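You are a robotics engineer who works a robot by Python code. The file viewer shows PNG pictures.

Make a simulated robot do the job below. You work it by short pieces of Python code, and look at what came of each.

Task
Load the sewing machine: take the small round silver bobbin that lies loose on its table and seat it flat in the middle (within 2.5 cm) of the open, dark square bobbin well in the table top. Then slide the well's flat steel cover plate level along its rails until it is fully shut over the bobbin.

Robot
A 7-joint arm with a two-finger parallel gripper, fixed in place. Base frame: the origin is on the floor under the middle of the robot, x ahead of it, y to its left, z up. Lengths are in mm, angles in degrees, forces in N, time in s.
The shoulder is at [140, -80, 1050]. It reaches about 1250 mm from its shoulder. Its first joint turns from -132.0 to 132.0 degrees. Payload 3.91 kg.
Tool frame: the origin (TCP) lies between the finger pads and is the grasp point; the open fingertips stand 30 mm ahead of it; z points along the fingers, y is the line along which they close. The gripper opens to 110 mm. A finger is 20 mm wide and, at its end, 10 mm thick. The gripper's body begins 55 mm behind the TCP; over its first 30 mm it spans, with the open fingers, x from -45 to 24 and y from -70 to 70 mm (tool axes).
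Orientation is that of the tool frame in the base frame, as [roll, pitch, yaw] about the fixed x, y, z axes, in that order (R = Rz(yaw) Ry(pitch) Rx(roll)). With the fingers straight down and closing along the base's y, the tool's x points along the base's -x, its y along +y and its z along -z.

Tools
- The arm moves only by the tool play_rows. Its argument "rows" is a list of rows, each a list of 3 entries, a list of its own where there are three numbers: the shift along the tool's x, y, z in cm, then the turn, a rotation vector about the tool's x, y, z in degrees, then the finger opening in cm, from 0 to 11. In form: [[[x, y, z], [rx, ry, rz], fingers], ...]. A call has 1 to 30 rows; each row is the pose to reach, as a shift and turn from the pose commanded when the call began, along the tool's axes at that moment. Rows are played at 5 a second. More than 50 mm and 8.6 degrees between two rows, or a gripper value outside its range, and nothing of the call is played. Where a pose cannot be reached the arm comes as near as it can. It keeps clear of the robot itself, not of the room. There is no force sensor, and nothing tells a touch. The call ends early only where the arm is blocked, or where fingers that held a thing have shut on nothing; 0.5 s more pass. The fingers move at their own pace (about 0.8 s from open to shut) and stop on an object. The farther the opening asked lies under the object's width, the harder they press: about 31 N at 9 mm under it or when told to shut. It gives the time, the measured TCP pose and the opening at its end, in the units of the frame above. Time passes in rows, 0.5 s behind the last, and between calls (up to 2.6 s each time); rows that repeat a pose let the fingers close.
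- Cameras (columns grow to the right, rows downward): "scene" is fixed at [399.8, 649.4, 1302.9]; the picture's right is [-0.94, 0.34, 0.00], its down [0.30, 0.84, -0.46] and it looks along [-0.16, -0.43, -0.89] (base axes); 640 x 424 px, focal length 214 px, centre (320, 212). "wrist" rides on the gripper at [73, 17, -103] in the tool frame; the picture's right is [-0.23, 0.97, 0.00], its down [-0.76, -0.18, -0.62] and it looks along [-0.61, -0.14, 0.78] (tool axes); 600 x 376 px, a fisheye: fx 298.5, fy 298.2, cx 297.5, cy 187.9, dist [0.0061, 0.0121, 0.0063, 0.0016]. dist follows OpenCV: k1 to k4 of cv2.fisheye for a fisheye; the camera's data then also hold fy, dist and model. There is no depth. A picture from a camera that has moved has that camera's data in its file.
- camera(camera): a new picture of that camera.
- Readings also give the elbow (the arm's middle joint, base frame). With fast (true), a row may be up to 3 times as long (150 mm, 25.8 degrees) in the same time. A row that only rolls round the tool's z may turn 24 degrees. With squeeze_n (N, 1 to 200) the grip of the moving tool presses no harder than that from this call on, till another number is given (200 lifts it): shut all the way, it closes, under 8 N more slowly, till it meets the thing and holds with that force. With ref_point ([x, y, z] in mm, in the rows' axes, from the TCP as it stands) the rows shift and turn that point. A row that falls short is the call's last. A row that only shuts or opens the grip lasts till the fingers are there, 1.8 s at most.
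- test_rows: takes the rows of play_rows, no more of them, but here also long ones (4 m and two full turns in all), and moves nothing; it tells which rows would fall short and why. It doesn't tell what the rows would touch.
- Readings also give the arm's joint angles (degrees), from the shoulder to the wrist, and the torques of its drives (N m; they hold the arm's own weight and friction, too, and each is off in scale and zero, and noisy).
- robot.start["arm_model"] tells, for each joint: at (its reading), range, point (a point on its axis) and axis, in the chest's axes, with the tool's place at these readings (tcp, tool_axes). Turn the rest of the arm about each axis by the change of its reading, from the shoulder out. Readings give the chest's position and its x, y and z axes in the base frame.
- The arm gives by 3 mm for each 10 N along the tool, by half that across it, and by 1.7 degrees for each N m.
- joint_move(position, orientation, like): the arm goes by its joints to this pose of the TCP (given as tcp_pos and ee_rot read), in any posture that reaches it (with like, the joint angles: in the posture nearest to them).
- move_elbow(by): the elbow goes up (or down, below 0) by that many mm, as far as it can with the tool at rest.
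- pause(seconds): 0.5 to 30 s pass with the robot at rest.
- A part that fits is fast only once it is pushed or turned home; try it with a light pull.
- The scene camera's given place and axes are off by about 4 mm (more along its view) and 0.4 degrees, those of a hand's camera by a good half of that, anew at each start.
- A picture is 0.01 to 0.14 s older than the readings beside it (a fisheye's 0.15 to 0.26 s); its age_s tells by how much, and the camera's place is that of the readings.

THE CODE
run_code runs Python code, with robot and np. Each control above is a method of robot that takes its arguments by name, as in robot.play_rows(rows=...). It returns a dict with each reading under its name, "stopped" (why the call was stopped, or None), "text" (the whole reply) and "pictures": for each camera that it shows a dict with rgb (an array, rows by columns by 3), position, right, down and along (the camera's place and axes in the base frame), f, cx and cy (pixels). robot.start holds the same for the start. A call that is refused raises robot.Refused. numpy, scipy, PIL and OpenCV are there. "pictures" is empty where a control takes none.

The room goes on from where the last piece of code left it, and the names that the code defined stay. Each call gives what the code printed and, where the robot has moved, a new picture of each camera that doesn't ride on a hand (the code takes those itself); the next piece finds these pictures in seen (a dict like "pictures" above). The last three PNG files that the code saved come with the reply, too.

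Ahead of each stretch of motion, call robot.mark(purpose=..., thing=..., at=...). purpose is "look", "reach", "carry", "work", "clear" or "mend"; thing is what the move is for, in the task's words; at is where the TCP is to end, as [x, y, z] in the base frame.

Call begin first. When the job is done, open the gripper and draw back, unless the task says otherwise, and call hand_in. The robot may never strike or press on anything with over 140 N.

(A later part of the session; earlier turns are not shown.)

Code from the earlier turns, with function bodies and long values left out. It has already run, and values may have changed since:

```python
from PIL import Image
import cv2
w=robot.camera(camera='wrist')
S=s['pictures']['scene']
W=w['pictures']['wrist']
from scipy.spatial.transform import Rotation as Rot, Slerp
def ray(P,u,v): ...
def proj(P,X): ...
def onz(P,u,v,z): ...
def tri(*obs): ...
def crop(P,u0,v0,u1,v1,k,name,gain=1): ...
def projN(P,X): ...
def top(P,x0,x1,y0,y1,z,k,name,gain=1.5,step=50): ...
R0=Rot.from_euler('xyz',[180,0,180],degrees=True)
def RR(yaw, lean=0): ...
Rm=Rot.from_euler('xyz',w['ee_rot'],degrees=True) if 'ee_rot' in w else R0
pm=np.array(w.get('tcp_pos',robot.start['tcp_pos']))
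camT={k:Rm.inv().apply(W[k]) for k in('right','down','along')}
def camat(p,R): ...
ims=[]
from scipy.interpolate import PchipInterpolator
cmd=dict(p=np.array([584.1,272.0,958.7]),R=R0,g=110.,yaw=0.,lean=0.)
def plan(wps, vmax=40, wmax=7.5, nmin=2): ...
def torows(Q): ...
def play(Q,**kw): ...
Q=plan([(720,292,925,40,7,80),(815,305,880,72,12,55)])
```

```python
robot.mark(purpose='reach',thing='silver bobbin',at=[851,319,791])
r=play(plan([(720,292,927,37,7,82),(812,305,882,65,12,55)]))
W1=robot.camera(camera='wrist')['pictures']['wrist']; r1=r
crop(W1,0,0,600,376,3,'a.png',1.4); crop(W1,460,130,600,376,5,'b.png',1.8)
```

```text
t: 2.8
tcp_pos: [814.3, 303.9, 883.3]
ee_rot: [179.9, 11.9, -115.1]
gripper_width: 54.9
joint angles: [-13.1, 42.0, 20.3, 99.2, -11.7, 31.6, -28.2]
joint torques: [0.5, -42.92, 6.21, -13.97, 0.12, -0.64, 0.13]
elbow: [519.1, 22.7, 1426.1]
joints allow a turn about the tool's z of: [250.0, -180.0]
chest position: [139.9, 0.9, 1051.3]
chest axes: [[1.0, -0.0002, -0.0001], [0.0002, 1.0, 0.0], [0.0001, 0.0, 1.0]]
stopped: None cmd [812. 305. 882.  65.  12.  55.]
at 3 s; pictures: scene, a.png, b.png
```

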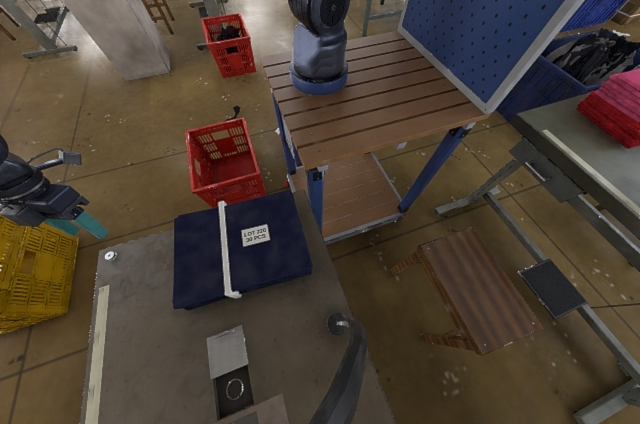

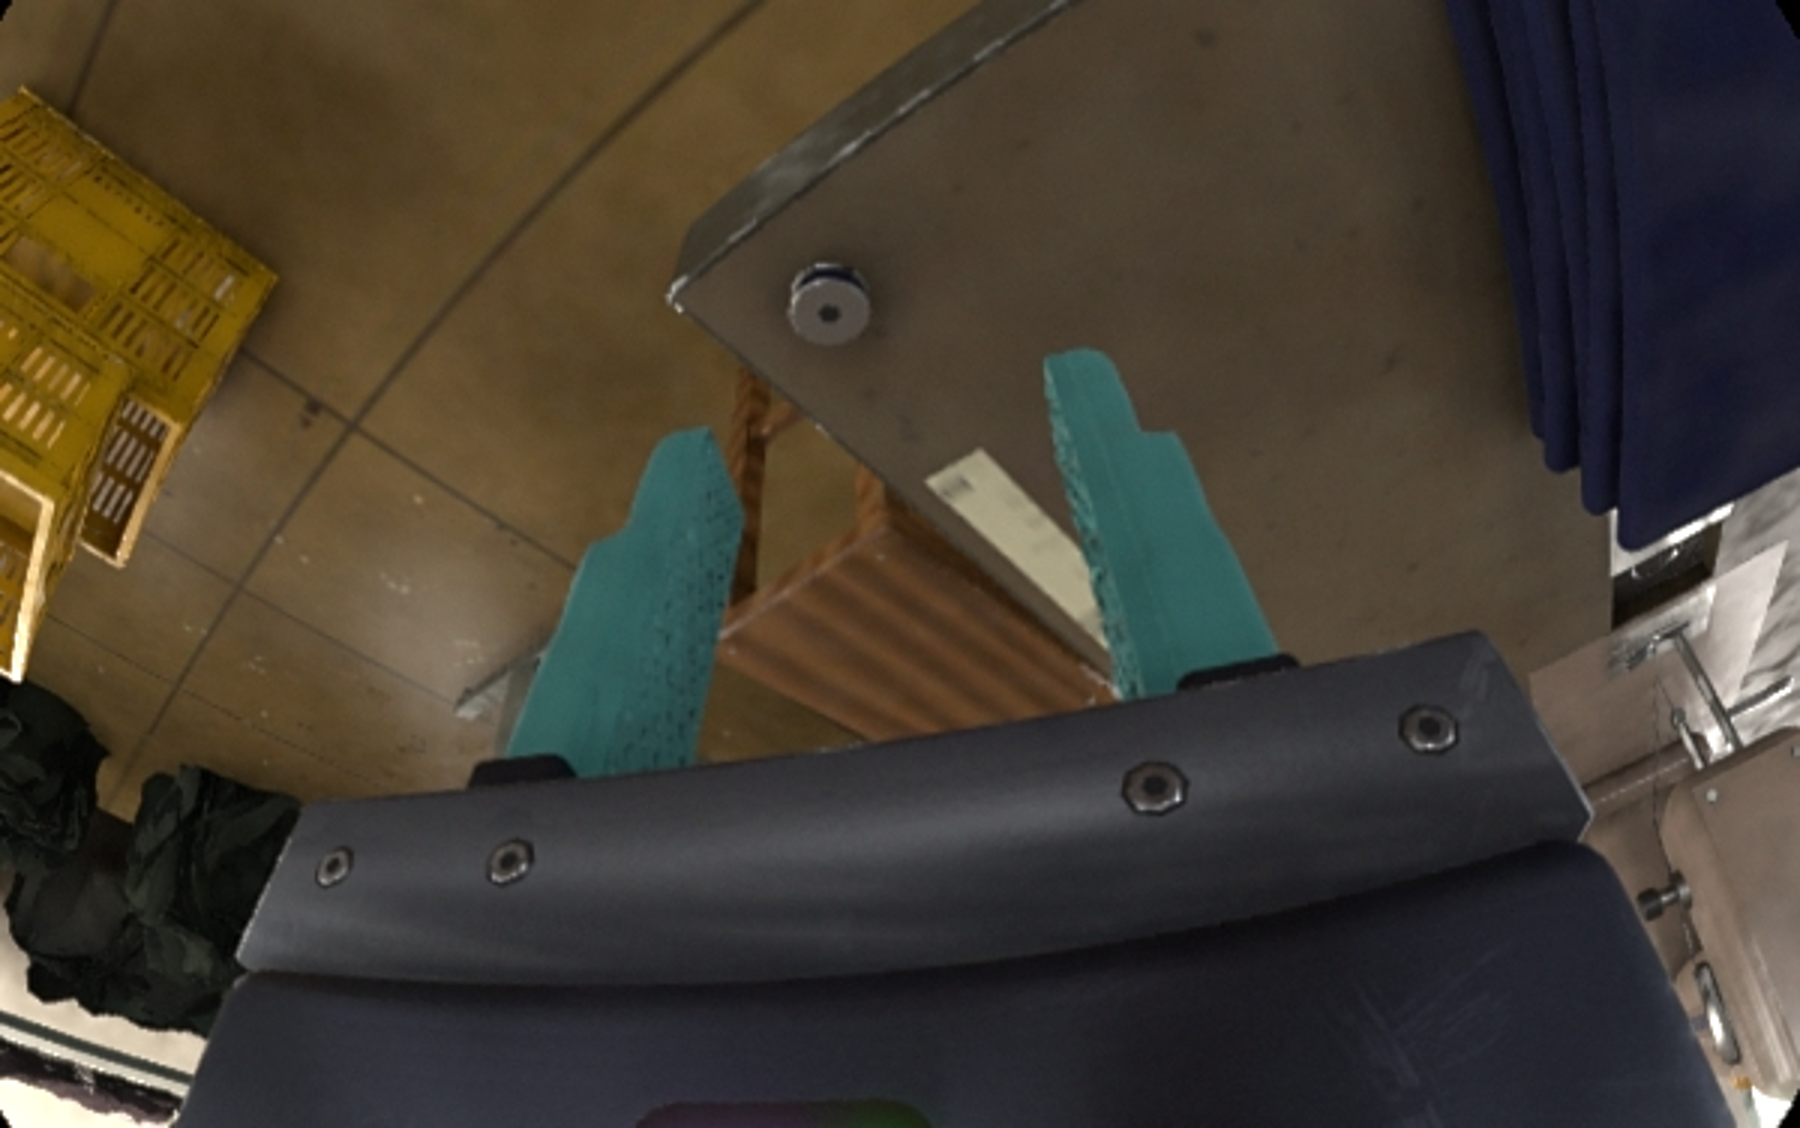

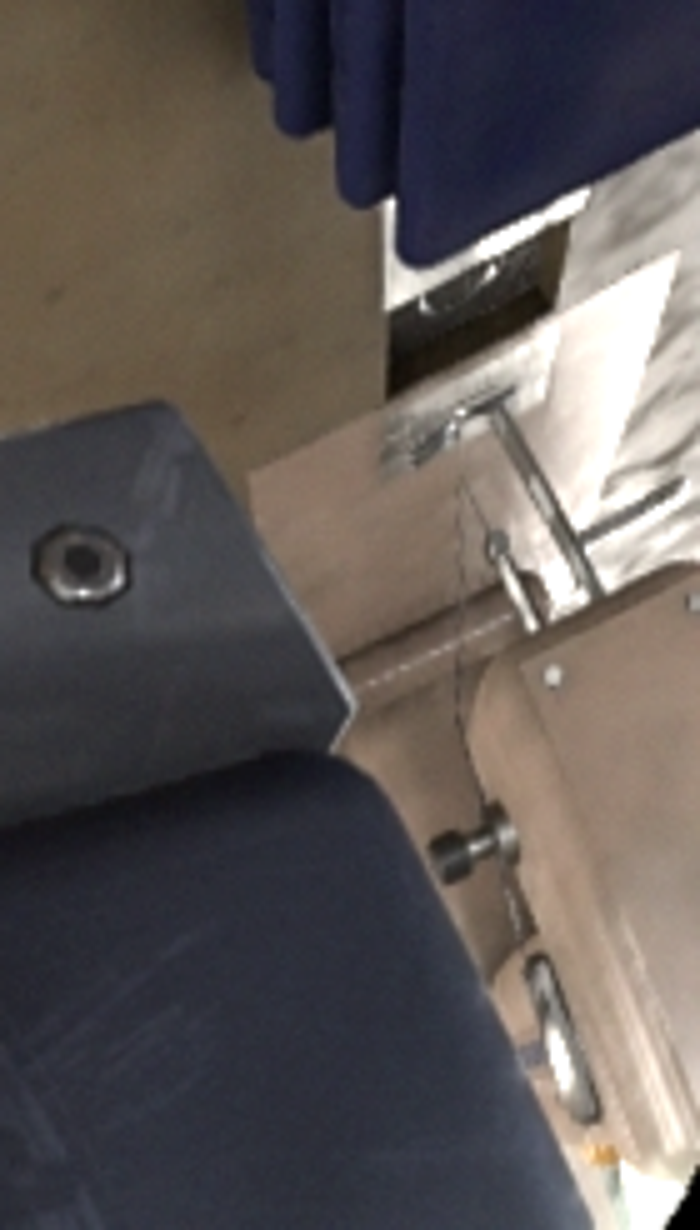

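```python
def view(P,target,name,f=900,w=1000,h=1000,gain=1.6):
    a=np.array(target,float)-P['position']; a[2]=0; a/=np.linalg.norm(a); rt=np.cross(a,[0,0,1.]); dn=np.cross(a,rt)
    d=np.array(target,float)-P['position']; cy=h/2-f*(d@dn)/(d@a)
    U,V=np.meshgrid(np.arange(w),np.arange(h))
    X=P['position']+100*(a+((U-w/2)/f)[...,None]*rt+((V-cy)/f)[...,None]*dn)
    u,v=projN(P,X); im=cv2.remap(P['rgb'],u.astype(np.float32),v.astype(np.float32),cv2.INTER_CUBIC)
    Image.fromarray(np.clip(im*float(gain),0,255).astype(np.uint8)).save(name)
    return dict(position=P['position'],right=rt,down=dn,along=a,f=f,cx=w/2,cy=cy,rgb=im)
V1=view(W1,(605,750,880),'a.png',1300)
crop(W1,215,70,345,180,10,'b.png',1.8)
b0=(W,345+572/20-.5,210+482/20-.5); bs=(S,90+458/24-.5,235+490/24-.5); b1=(W1,829/3-.5,313.5/3-.5)
print(tri(b0,b1),tri(bs,b1),tri(b0,bs,b1))
print('tape',tri((W1,980/3-.5,448/3-.5),(S,327/3-.5,856/3-.5)),tri((W1,980/3-.5,448/3-.5),(W,1047/2.5-.5,551/2.5-.5)))
```

```text
(array([847.1, 326.6, 772.2]), [0.8, 0.8]) (array([847.5, 326.9, 774.1]), [0.7, 0.7]) (array([847.6, 326.6, 772.8]), [1.5, 1.5, 0.6])
tape (array([849.4, 400.8, 763.8]), [1.3, 1.3]) (array([847.6, 399.2, 762.7]), [1.4, 1.4])
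at 3 s; pictures: a.png, b.png
```

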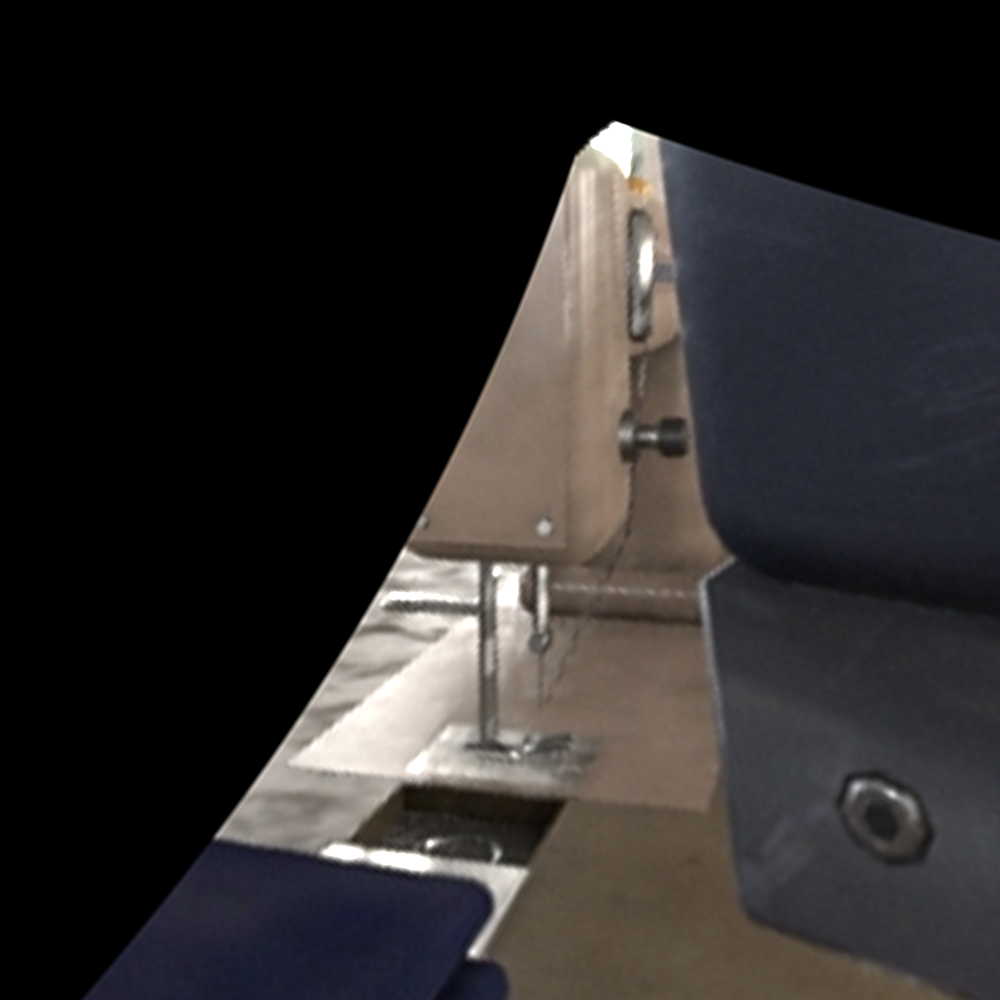

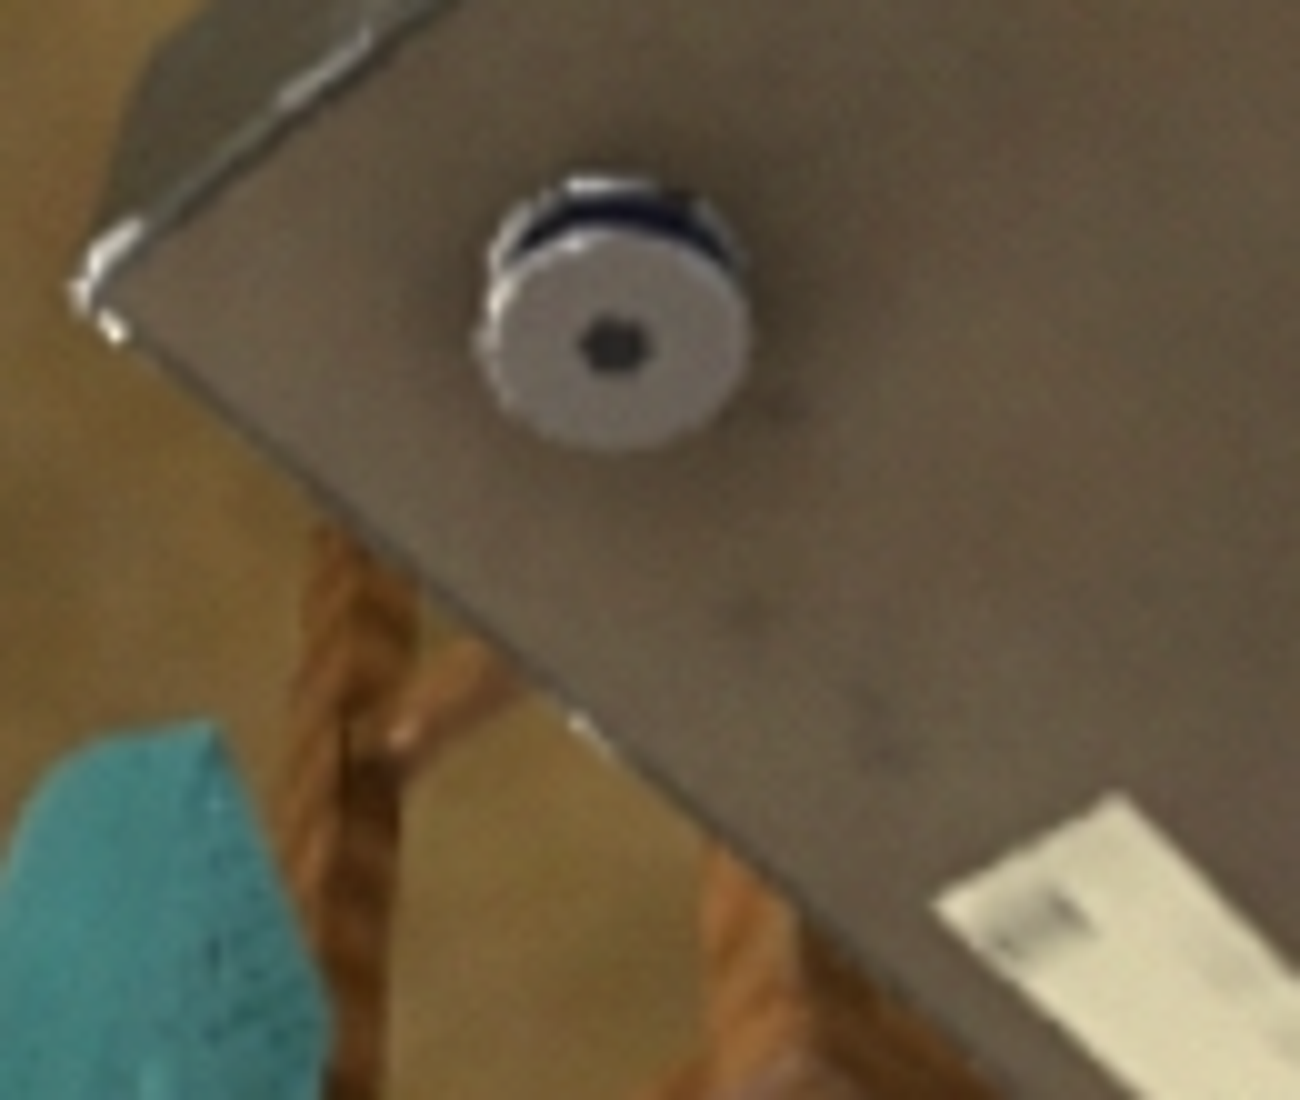

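```python
def onax(P,u,v,ax,val):
    o,r=ray(P,u,v); return o+r*(val-o[ax])/r[ax]
print('bed',onz(V1,290,768,761),onz(V1,707,808,761))
print('well',onz(V1,403,785,761),onz(V1,567,800,761),'plate',onz(V1,528,867,763))
print('bar',onz(V1,488,748,764),'needle',onz(V1,541,750,763))
for y in (730,740,750,760): print(y,[onax(V1,u,v,1,y) for u,v in[(424,523),(545,527),(410,548),(568,550),(590,150)]])
c=lambda a,b,z:onz(W1,215+a/10-.5,70+b/10-.5,z)
print('dia',np.linalg.norm(c(480,345,772)-c(752,335,772)),c(616,345,772))
im=np.array(Image.open('b.png'))
for z,col in((772,(255,0,0)),(761,(0,255,0))):
    for t in np.linspace(0,2*np.pi,40):
        X=c(616,345,772)+[10.5*np.cos(t),10.5*np.sin(t),z-772]; u,v=proj(W1,X); cv2.circle(im,(int((u+.5-215)*10),int((v+.5-70)*10)),2,col,-1)
Image.fromarray(im).save('c.png')
def overlay_f(P,r,name,k=5,box=(170,80,430,270)):
    crop(P,*box,k,name,1.6); im=np.array(Image.open(name)); R=Rot.from_euler('xyz',r['ee_rot'],degrees=True); g=r['gripper_width']/2
    for sy in(-1,1):
        for x in(-10,0,10):
            for z in(0,10,20,30):
                u,v=proj(P,np.array(r['tcp_pos'])+R.apply([x,sy*g,z])); cv2.circle(im,(int((u+.5-box[0])*k),int((v+.5-box[1])*k)),3,(255,0,0) if z==30 else (255,255,0),-1)
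    Image.fromarray(im).save(name)
overlay_f(W1,r1,'a.png')
AM=robot.start['arm_model']
def fk(q):
    p=np.array(AM['tcp'],float); R=Rot.from_matrix(np.array(AM['tool_axes']).T)
    for i in range(6,-1,-1):
        a=np.array(AM['axis'][i]);a/=np.linalg.norm(a); T=Rot.from_rotvec(a*np.radians(q[i]-AM['at'][i])); o=np.array(AM['point'][i]); p=o+T.apply(p-o); R=T*R
    return p+[140,0,1050],R.as_euler('xyz',degrees=True)
print(fk(r1['joint angles']))
```

```text
bed [512.6 741.6 761. ] [691.4 749.6 761. ]
well [566.4 737.5 761. ] [635.9 741.5 761. ] plate [638.2 673.5 763. ]
bar [590.  781.5 764. ] needle [612.6 788.6 763. ]
730 [array([578.5, 730. , 872.4]), array([629.7, 730. , 873.5]), array([572.3, 730. , 861.8]), array([639.1, 730. , 864.8]), array([ 648. ,  730. , 1023.2])]
740 [array([574.8, 740. , 870.5]), array([627.1, 740. , 871.6]), array([568.6, 740. , 859.7]), array([636.7, 740. , 862.8]), array([ 645.8,  740. , 1024.3])]
750 [array([571.2, 750. , 868.6]), array([624.5, 750. , 869.7]), array([564.8, 750. , 857.6]), array([634.3, 750. , 860.7]), array([ 643.5,  750. , 1025.4])]
760 [array([567.6, 760. , 866.7]), array([621.9, 760. , 867.8]), array([561.1, 760. , 855.5]), array([631.8, 760. , 858.7]), array([ 641.3,  760. , 1026.5])]
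dia 21.211802714474196 [847.5 327.6 772. ]
(array([813.5, 305. , 883.2]), array([ 179.9,   11.9, -115. ]))
at 3 s; pictures: c.png, a.png
```

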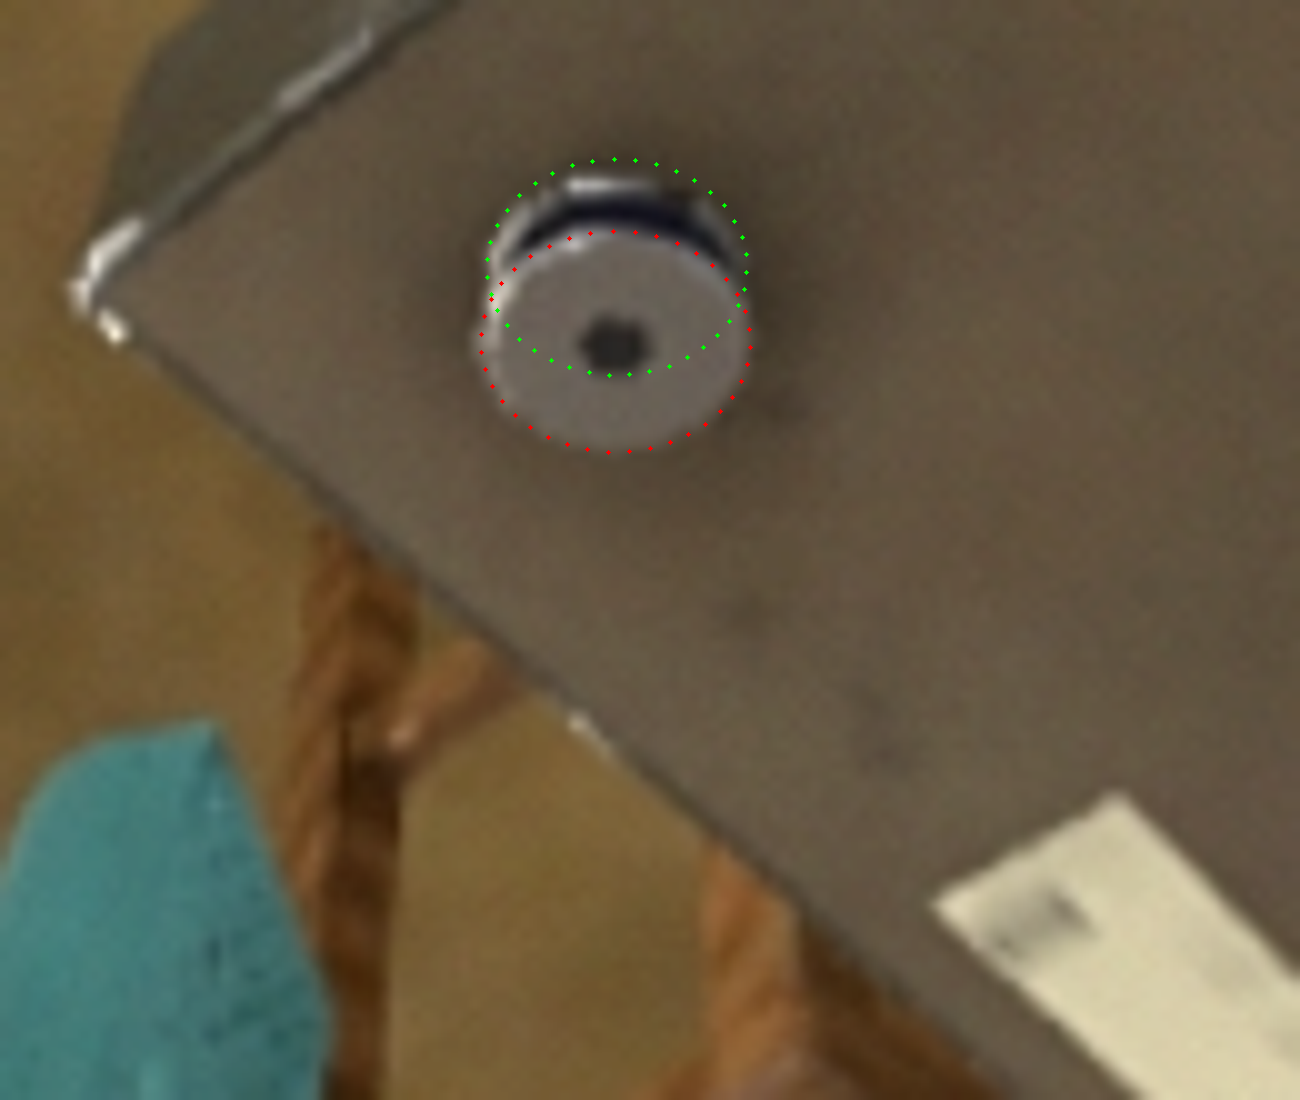

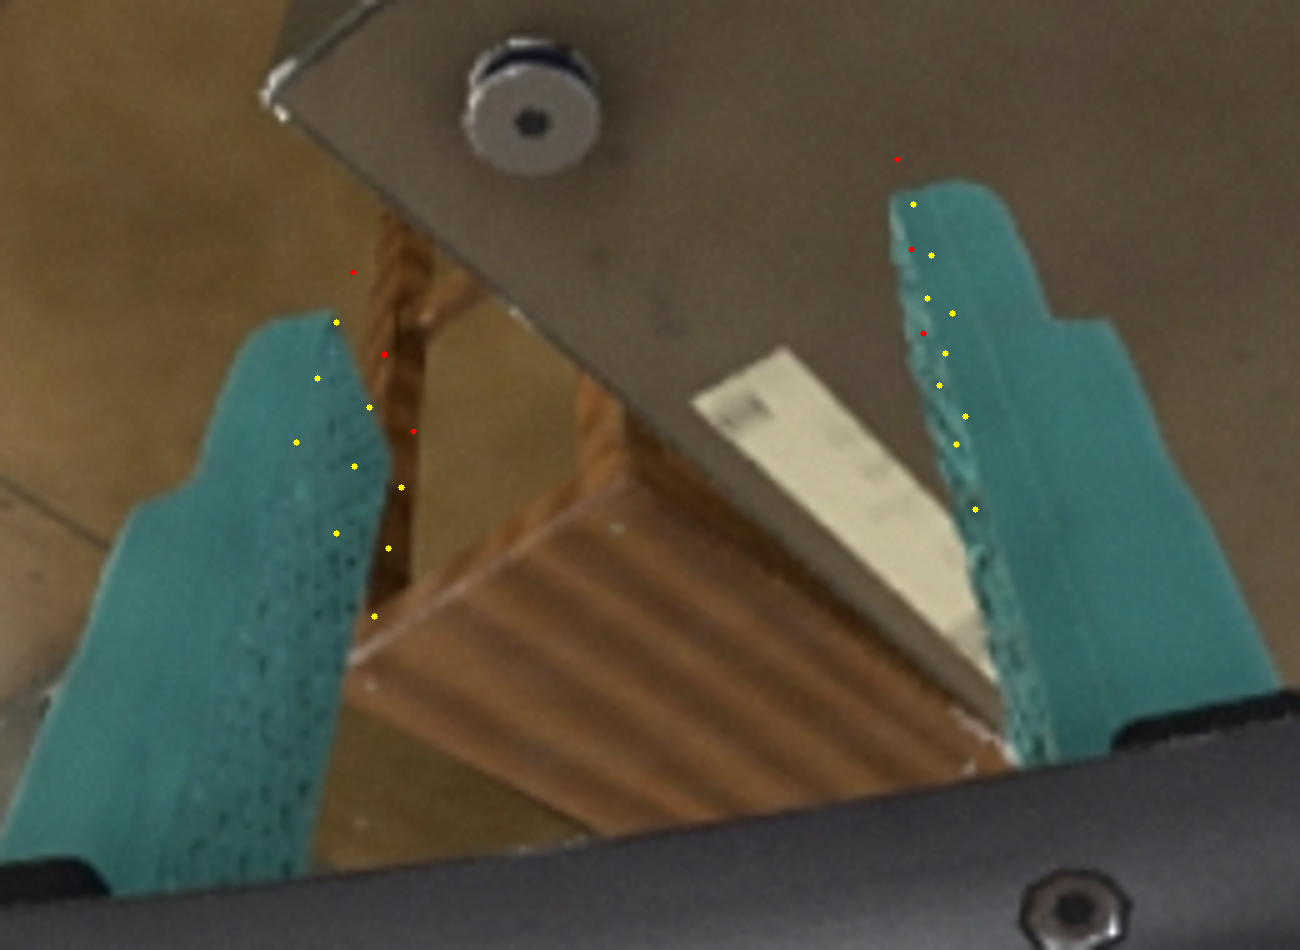

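```python
def tiles(items,name,h=25,k=12,gain=1.6,cols=2):
    T=[]
    for P,u,v in items:
        big=np.pad(P['rgb'],((h,h),(h,h),(0,0)))
        im=np.clip(big[v:v+2*h,u:u+2*h]*float(gain),0,255).astype(np.uint8); im=cv2.resize(im,None,fx=k,fy=k,interpolation=cv2.INTER_CUBIC)
        for a in range(u-h,u+h):
            if a%5==0: x=int((a-u+h+.5)*k); cv2.line(im,(x,0),(x,8),(255,255,0),1); cv2.putText(im,str(a),(x-12,20),0,.35,(255,255,0),1)
        for a in range(v-h,v+h):
            if a%5==0: y=int((a-v+h+.5)*k); cv2.line(im,(0,y),(8,y),(255,255,0),1); cv2.putText(im,str(a),(10,y+4),0,.35,(255,255,0),1)
        T.append(im)
    while len(T)%cols: T.append(T[0]*0)
    Image.fromarray(np.vstack([np.hstack(T[i:i+cols]) for i in range(0,len(T),cols)])).save(name)
tiles([(W,190,170),(W,412,125),(W1,235,160),(W1,358,135)],'a.png')
```

```text
at 3 s; pictures: a.png
```

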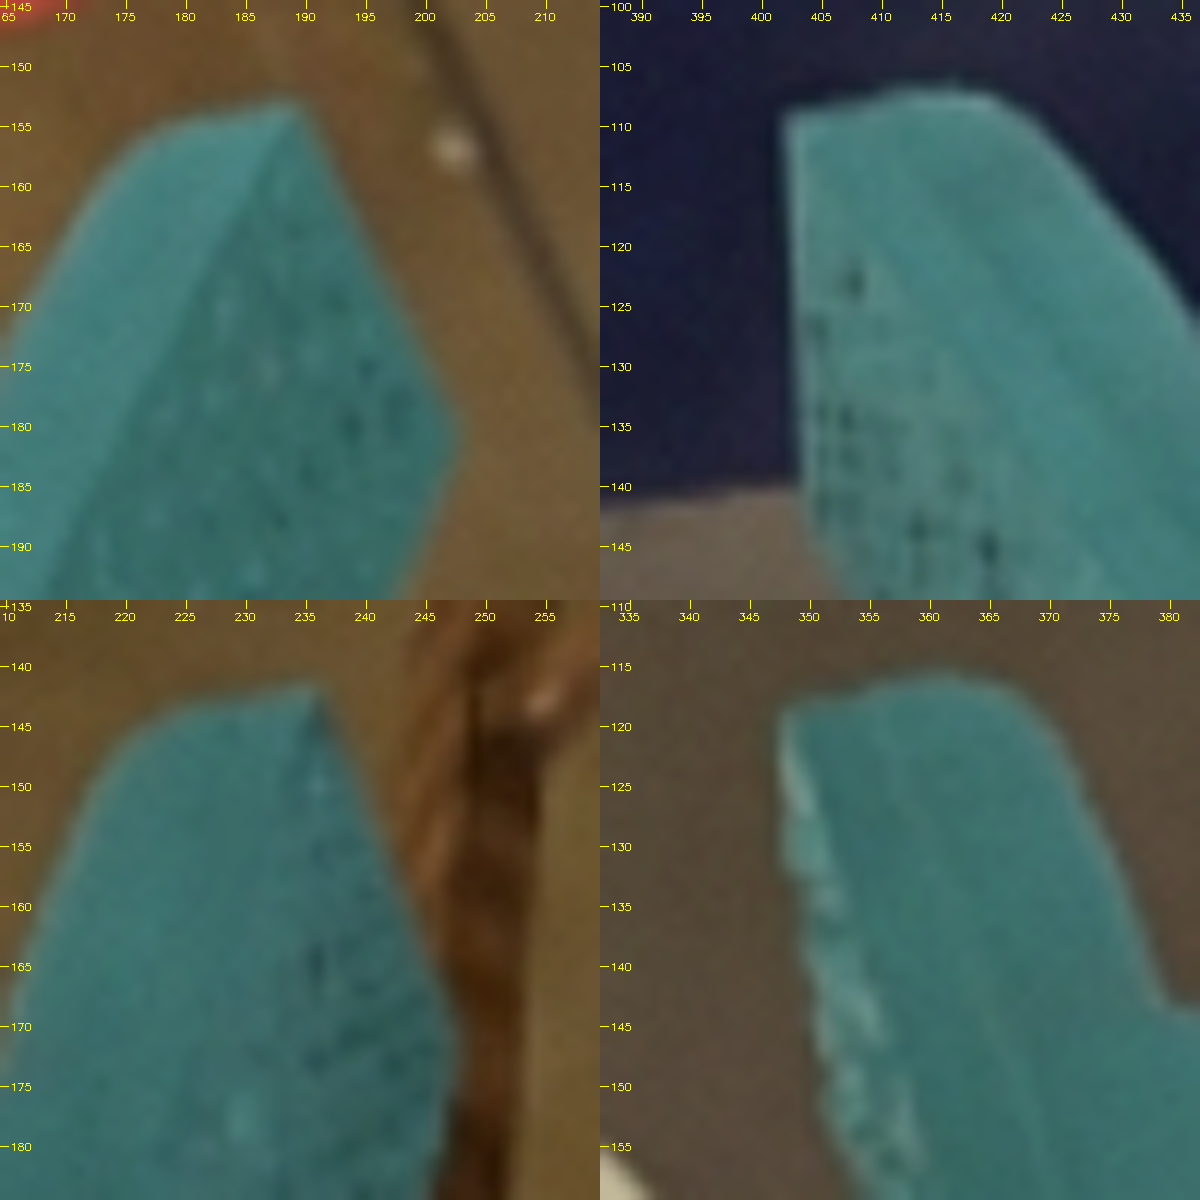

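```python
from scipy.optimize import least_squares
CT=camat([0,0,0],Rot.identity()); print(CT['position'])
near=[(-55,189.6,152.6),(55,401.8,108.7),(-27.5,236.2,141.2),(27.5,347.3,118.4)]
far=[(-55,203.3,181),(55,403.3,142),(-27.5,248.2,171),(27.5,351,151.5)]
for obs in(near,far):
    f=lambda p:np.concatenate([proj(CT,[p[0],p[1]+g+np.sign(g)*p[3],p[2]])-[u,v] for g,u,v in obs])
    s_=least_squares(f,[0,0,30,0]); print(s_.x,s_.fun)
    f=lambda p:np.concatenate([proj(CT,[p[0],p[1]+g,p[2]])-[u,v] for g,u,v in obs])
    s_=least_squares(f,[0,0,30]); print(s_.x,s_.fun)
tiles([(W,420,222),(W1,320,155),(S,104,288),(W1,228,98)],'a.png')
```

```text
[  70.9   17.9 -103.1]
[ 5.8 -0.7 27.8  0.8] [-0.1  0.1 -0.1  0.1  0.2  0.1  0.1 -0.3]
[ 7.  -0.3 25.4] [-0.4  0.2  0.3  0.   0.7 -0.1 -0.6 -0.2]
[-12.   -0.6  25.5  -0.1] [-0.4 -0.2 -0.3  0.2  0.4  0.2  0.3 -0.1]
[-12.1  -0.6  25.7] [-0.4 -0.3 -0.3  0.2  0.3  0.2  0.3 -0.1]
at 3 s; pictures: a.png
```

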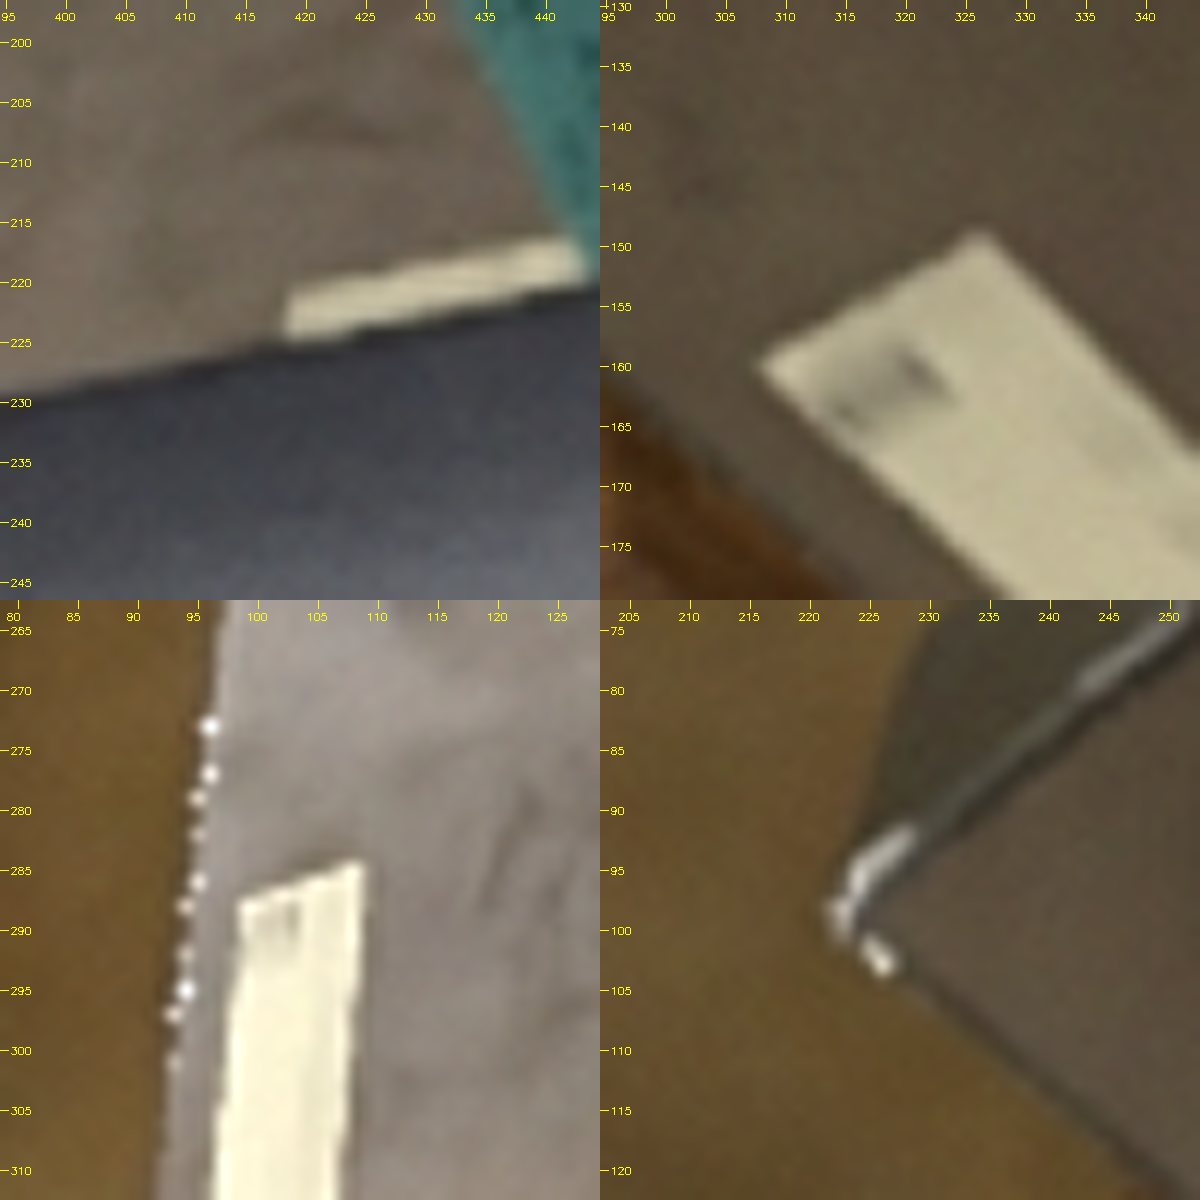

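```python
OFF=np.array([73,17,-103.])
print(W['position']-R0.apply(OFF)-[584.1,272,958.7], W1['position']-cmd['R'].apply(OFF)-cmd['p'])
cmd['p']=cmd['p']+np.array([1.5,0,0.5])
B=np.array([847.4,327.2,772.])
Rg=RR(90,15)
G=np.array([B[0],B[1],767.5])-Rg.apply([1,-1,26]); print('grasp',G)
pre=G-Rg.apply([0,0,28])
r2=play(plan([(*pre,90,15,42)]))
W2=robot.camera(camera='wrist')['pictures']['wrist']
print(W2['position']-cmd['R'].apply(OFF)-cmd['p'])
crop(W2,0,0,600,376,3,'a.png',1.4); crop(W2,220,80,370,200,9,'b.png',1.8)
```

```text
[ 2.1  0.7 -0.2] [3.3 0.2 0.1]
grasp [846.4 321.4 792.9]
t: 4.2
tcp_pos: [844.8, 314.7, 819.5]
ee_rot: [179.9, 14.9, -90.3]
gripper_width: 43.7
joint angles: [-5.5, 52.6, 30.0, 92.5, -17.5, 34.1, -52.2]
joint torques: [-0.88, -46.78, 8.58, -13.6, -0.16, -0.46, 0.09]
elbow: [589.5, -16.6, 1348.2]
joints allow a turn about the tool's z of: [280.0, -150.0]
chest position: [139.9, 0.9, 1051.3]
chest axes: [[1.0, -0.0002, -0.0001], [0.0002, 1.0, 0.0], [0.0001, 0.0, 1.0]]
stopped: None cmd [846.4 314.2 819.9  90.   15.   42. ]
[-0.2  1.2 -0.4]
at 4 s; pictures: scene, a.png, b.png
```

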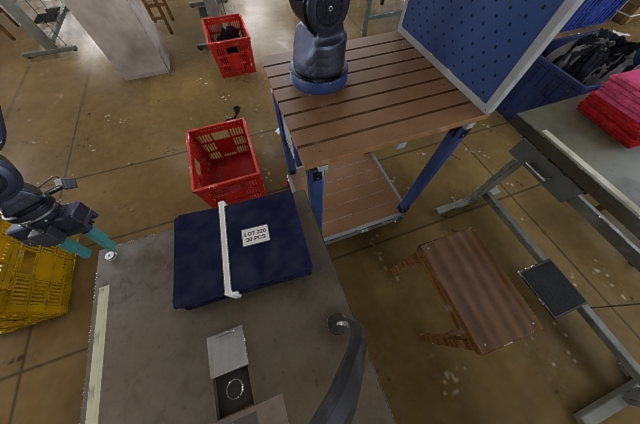

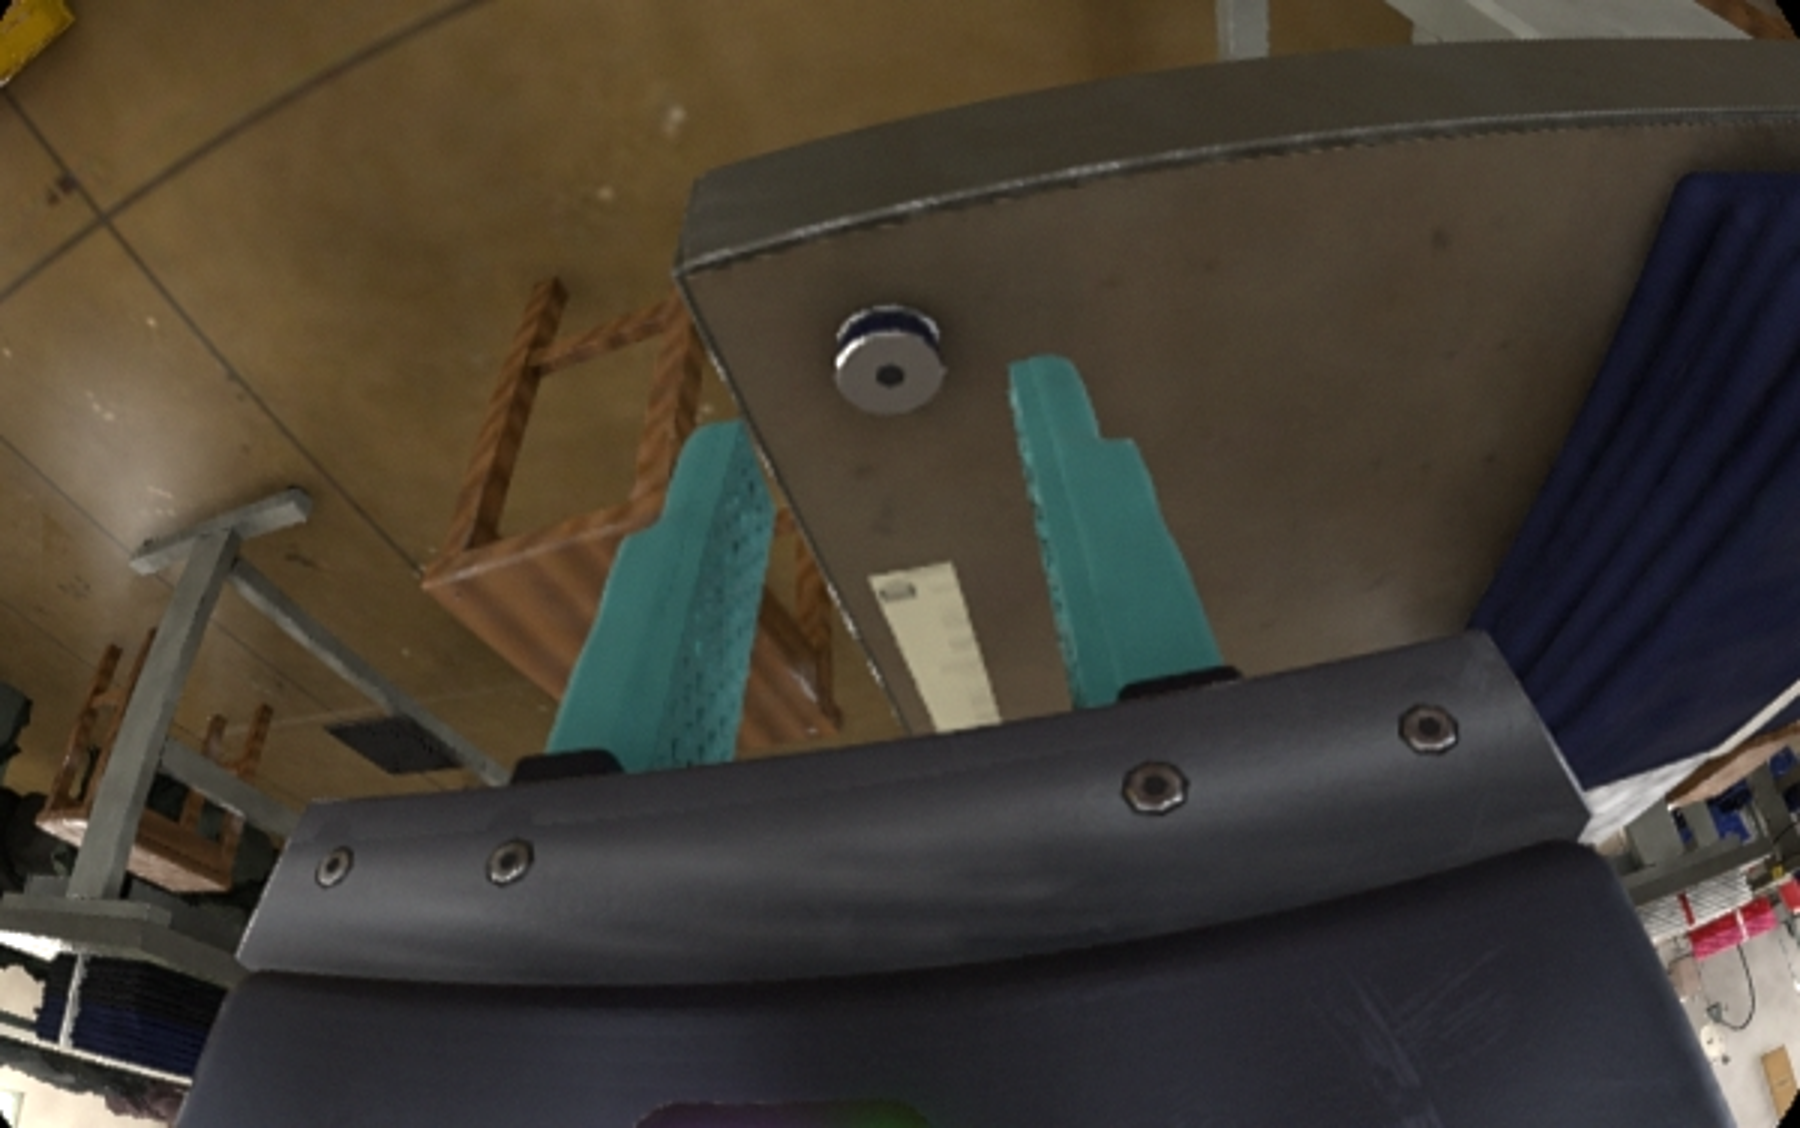

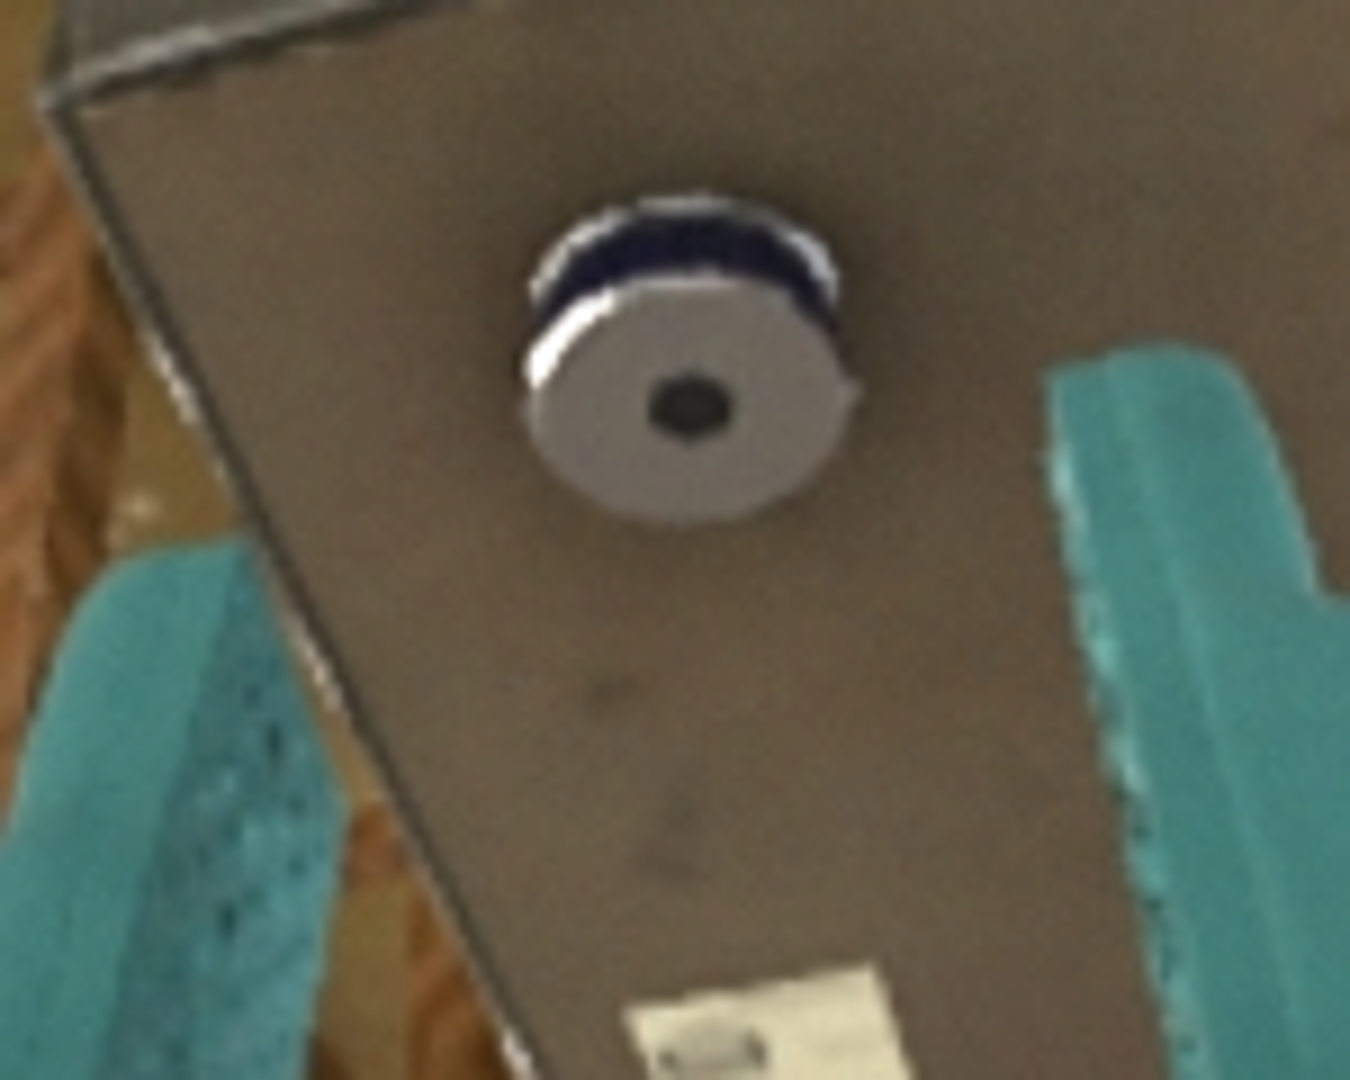

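```python
w2=lambda a,b:(W2,220+a/9-.5,80+b/9-.5); w1=lambda a,b:(W1,215+a/10-.5,70+b/10-.5)
b1=w1(616,346); b2=w2(689,406)
print('bob',tri(b1,b2),tri(b0,b2),tri(b0,b1,b2),tri(b0,b1,b2,bs))
t0=(W,418.6,220.3); ts=(S,109,284)
print('tape1',tri(w1(1118,790),w2(875,963)),tri(w1(1118,790),w2(875,963),t0),tri(w1(1118,790),w2(875,963),t0,ts))
print('tape2',tri(w1(930,905),w2(624,1010)))
print('spot',tri(w1(742,622),w2(605,693)))
print('spot2',tri((W1,1205/3-.5,37/3-.5),(W2,1440/3-.5,239/3-.5)))
for z in (768,770,772,774): print(z,onz(*b1,z),onz(*b2,z),np.linalg.norm(onz(*w2(526,410),z)-onz(*w2(852,400),z)))
# dense check of the table height
def rect(P,x0,x1,y0,y1,z,k=1):
    X,Y=np.meshgrid(np.arange(x0,x1,1/k),np.arange(y1,y0,-1/k)); u,v=projN(P,np.stack([X,Y,np.full_like(X,z)],-1))
    return cv2.remap(P['rgb'].astype(np.float32).mean(2),u.astype(np.float32),v.astype(np.float32),cv2.INTER_CUBIC)
hp=lambda a:cv2.GaussianBlur(a,(0,0),1.2)-cv2.GaussianBlur(a,(0,0),6)
for z in range(756,768,1):
    a,b=hp(rect(W1,700,830,305,345,z)),hp(rect(W2,700,830,305,345,z)); a=a[:,:95];b=b[:,:95]; print(z,round(float(np.corrcoef(a.ravel(),b.ravel())[0,1]),3),end='; ')
S2=seen['scene']; crop(S2,0,170,140,290,9,'a.png',1.5); im=np.array(Image.open('a.png'))
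for sy in(-1,1):
  for x in(-10,10):
    for yy in (21.8,31.8):
        u,v=proj(S2,cmd['p']+cmd['R'].apply([x,sy*yy,30]))+(np.array(bs[1:])-proj(S2,B)); cv2.circle(im,(int((u+.5)*9),int((v+.5-170)*9)),3,(255,0,0),-1)
Image.fromarray(im).save('a.png')
```

```text
bob (array([846.9, 327. , 773.1]), [0.2, 0.2]) (array([846.4, 326.4, 772.7]), [0.7, 0.7]) (array([846.7, 326.6, 772.8]), [1.0, 0.7, 0.3]) (array([847.1, 326.6, 773.2]), [1.5, 0.4, 0.3, 1.6])
tape1 (array([847. , 398.5, 764.7]), [0.4, 0.4]) (array([846.9, 398.9, 763.8]), [0.8, 0.2, 0.9]) (array([847.6, 399.2, 763.9]), [0.2, 0.8, 1.5, 1.9])
tape2 (array([869.1, 399.1, 764.5]), [0.7, 0.7])
spot (array([860.7, 360. , 764.9]), [0.7, 0.7])
spot2 (array([730.5, 323.9, 762.7]), [0.1, 0.1])
768 [849.3 329.7 768. ] [847.5 331.2 768. ] 21.093305525960208
770 [848.5 328.7 770. ] [847.2 329.5 770. ] 20.773951922236346
772 [847.6 327.7 772. ] [846.9 327.8 772. ] 20.454598318512392
774 [846.7 326.7 774. ] [846.6 326.1 774. ] 20.13524471478856
756 -0.042; 757 -0.04; 758 -0.034; 759 -0.022; 760 -0.01; 761 -0.005; 762 0.004; 763 0.006; 764 0.002; 765 -0.002; 766 -0.001; 767 -0.007;
at 4 s; pictures: a.png
```

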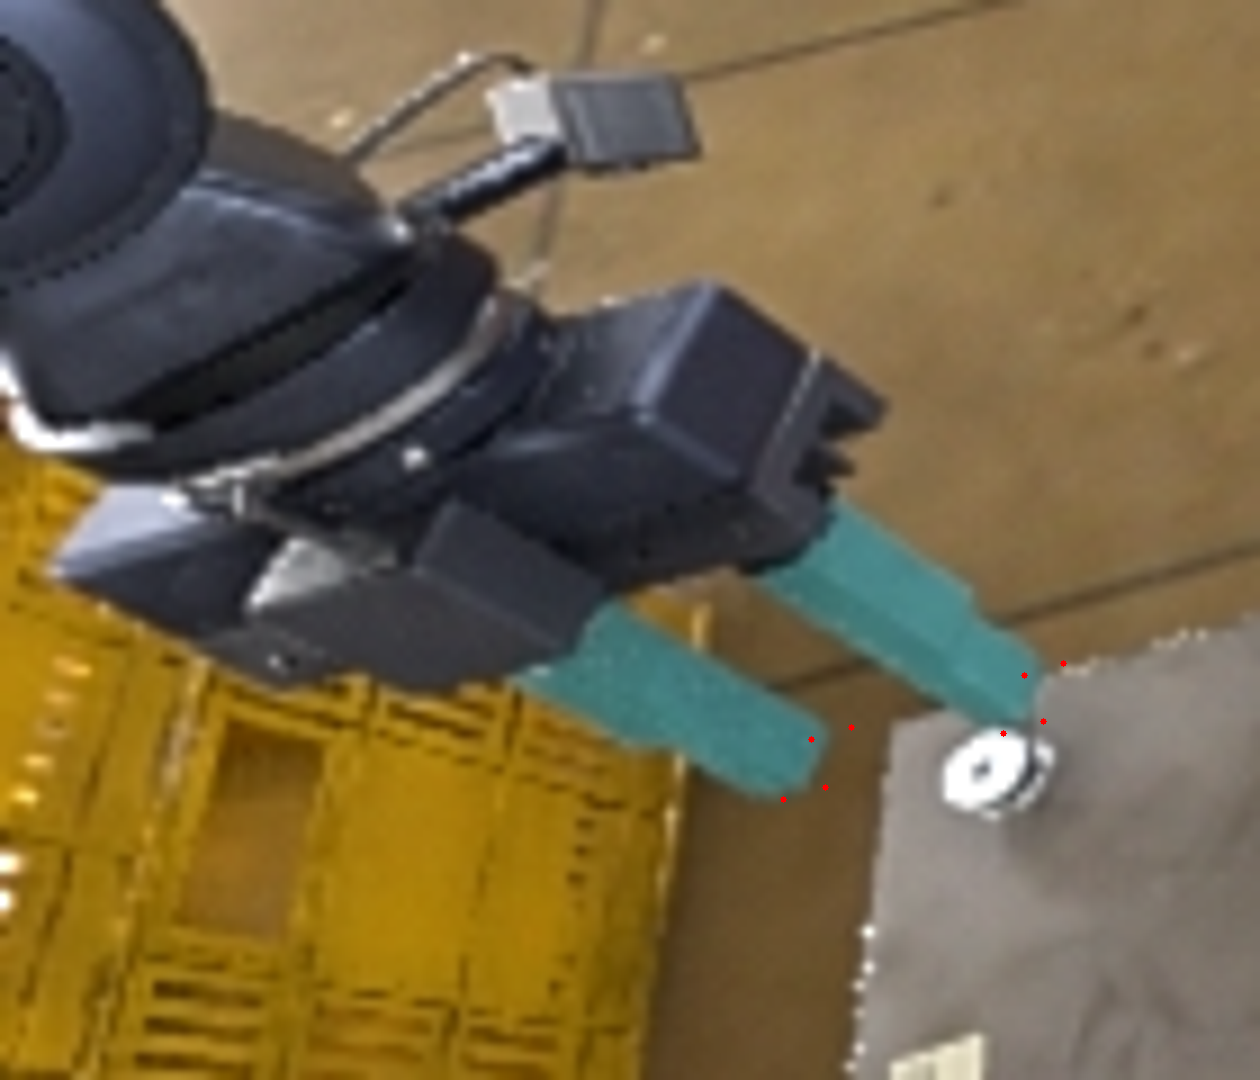

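```python
G=np.array([846.0,320.5,793.6])
Q=list(plan([(*G,90,15,42)],vmax=16))
r3=play(Q)
W3=robot.camera(camera='wrist')['pictures']['wrist']
print(W3['position']-cmd['R'].apply(OFF)-cmd['p'])
crop(W3,220,90,370,210,8,'a.png',1.8)
r4=play([np.array([*G,90,15,8.])],squeeze_n=20)
W4=robot.camera(camera='wrist')['pictures']['wrist']
crop(W4,220,90,370,210,8,'b.png',1.8)
```

```text
t: 5.4
tcp_pos: [844.7, 320.7, 793.0]
ee_rot: [179.9, 14.9, -90.4]
gripper_width: 43.7
joint angles: [-6.6, 54.7, 29.0, 91.7, -18.1, 32.6, -51.7]
joint torques: [-0.27, -46.94, 8.01, -14.0, -0.12, -0.56, 0.05]
elbow: [599.6, -5.3, 1332.2]
joints allow a turn about the tool's z of: [280.0, -150.0]
chest position: [139.9, 0.9, 1051.3]
chest axes: [[1.0, -0.0002, -0.0001], [0.0002, 1.0, 0.0], [0.0001, 0.0, 1.0]]
stopped: None cmd [846.  320.5 793.6  90.   15.   42. ]
[ 0.9  0.1 -1.2]
t: 6.8
tcp_pos: [844.0, 319.4, 794.0]
ee_rot: [179.9, 14.9, -90.4]
gripper_width: 19.7
joint angles: [-6.6, 54.6, 29.0, 91.8, -18.1, 32.5, -51.7]
joint torques: [-0.25, -47.12, 8.44, -12.95, -0.05, -0.52, 0.16]
elbow: [599.6, -5.3, 1332.2]
joints allow a turn about the tool's z of: [280.0, -150.0]
chest position: [139.9, 0.9, 1051.3]
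chest axes: [[1.0, -0.0002, -0.0001], [0.0002, 1.0, 0.0], [0.0001, 0.0, 1.0]]
stopped: None cmd [846.  320.5 793.6  90.   15.    8. ]
at 7 s; pictures: scene, a.png, b.png
```

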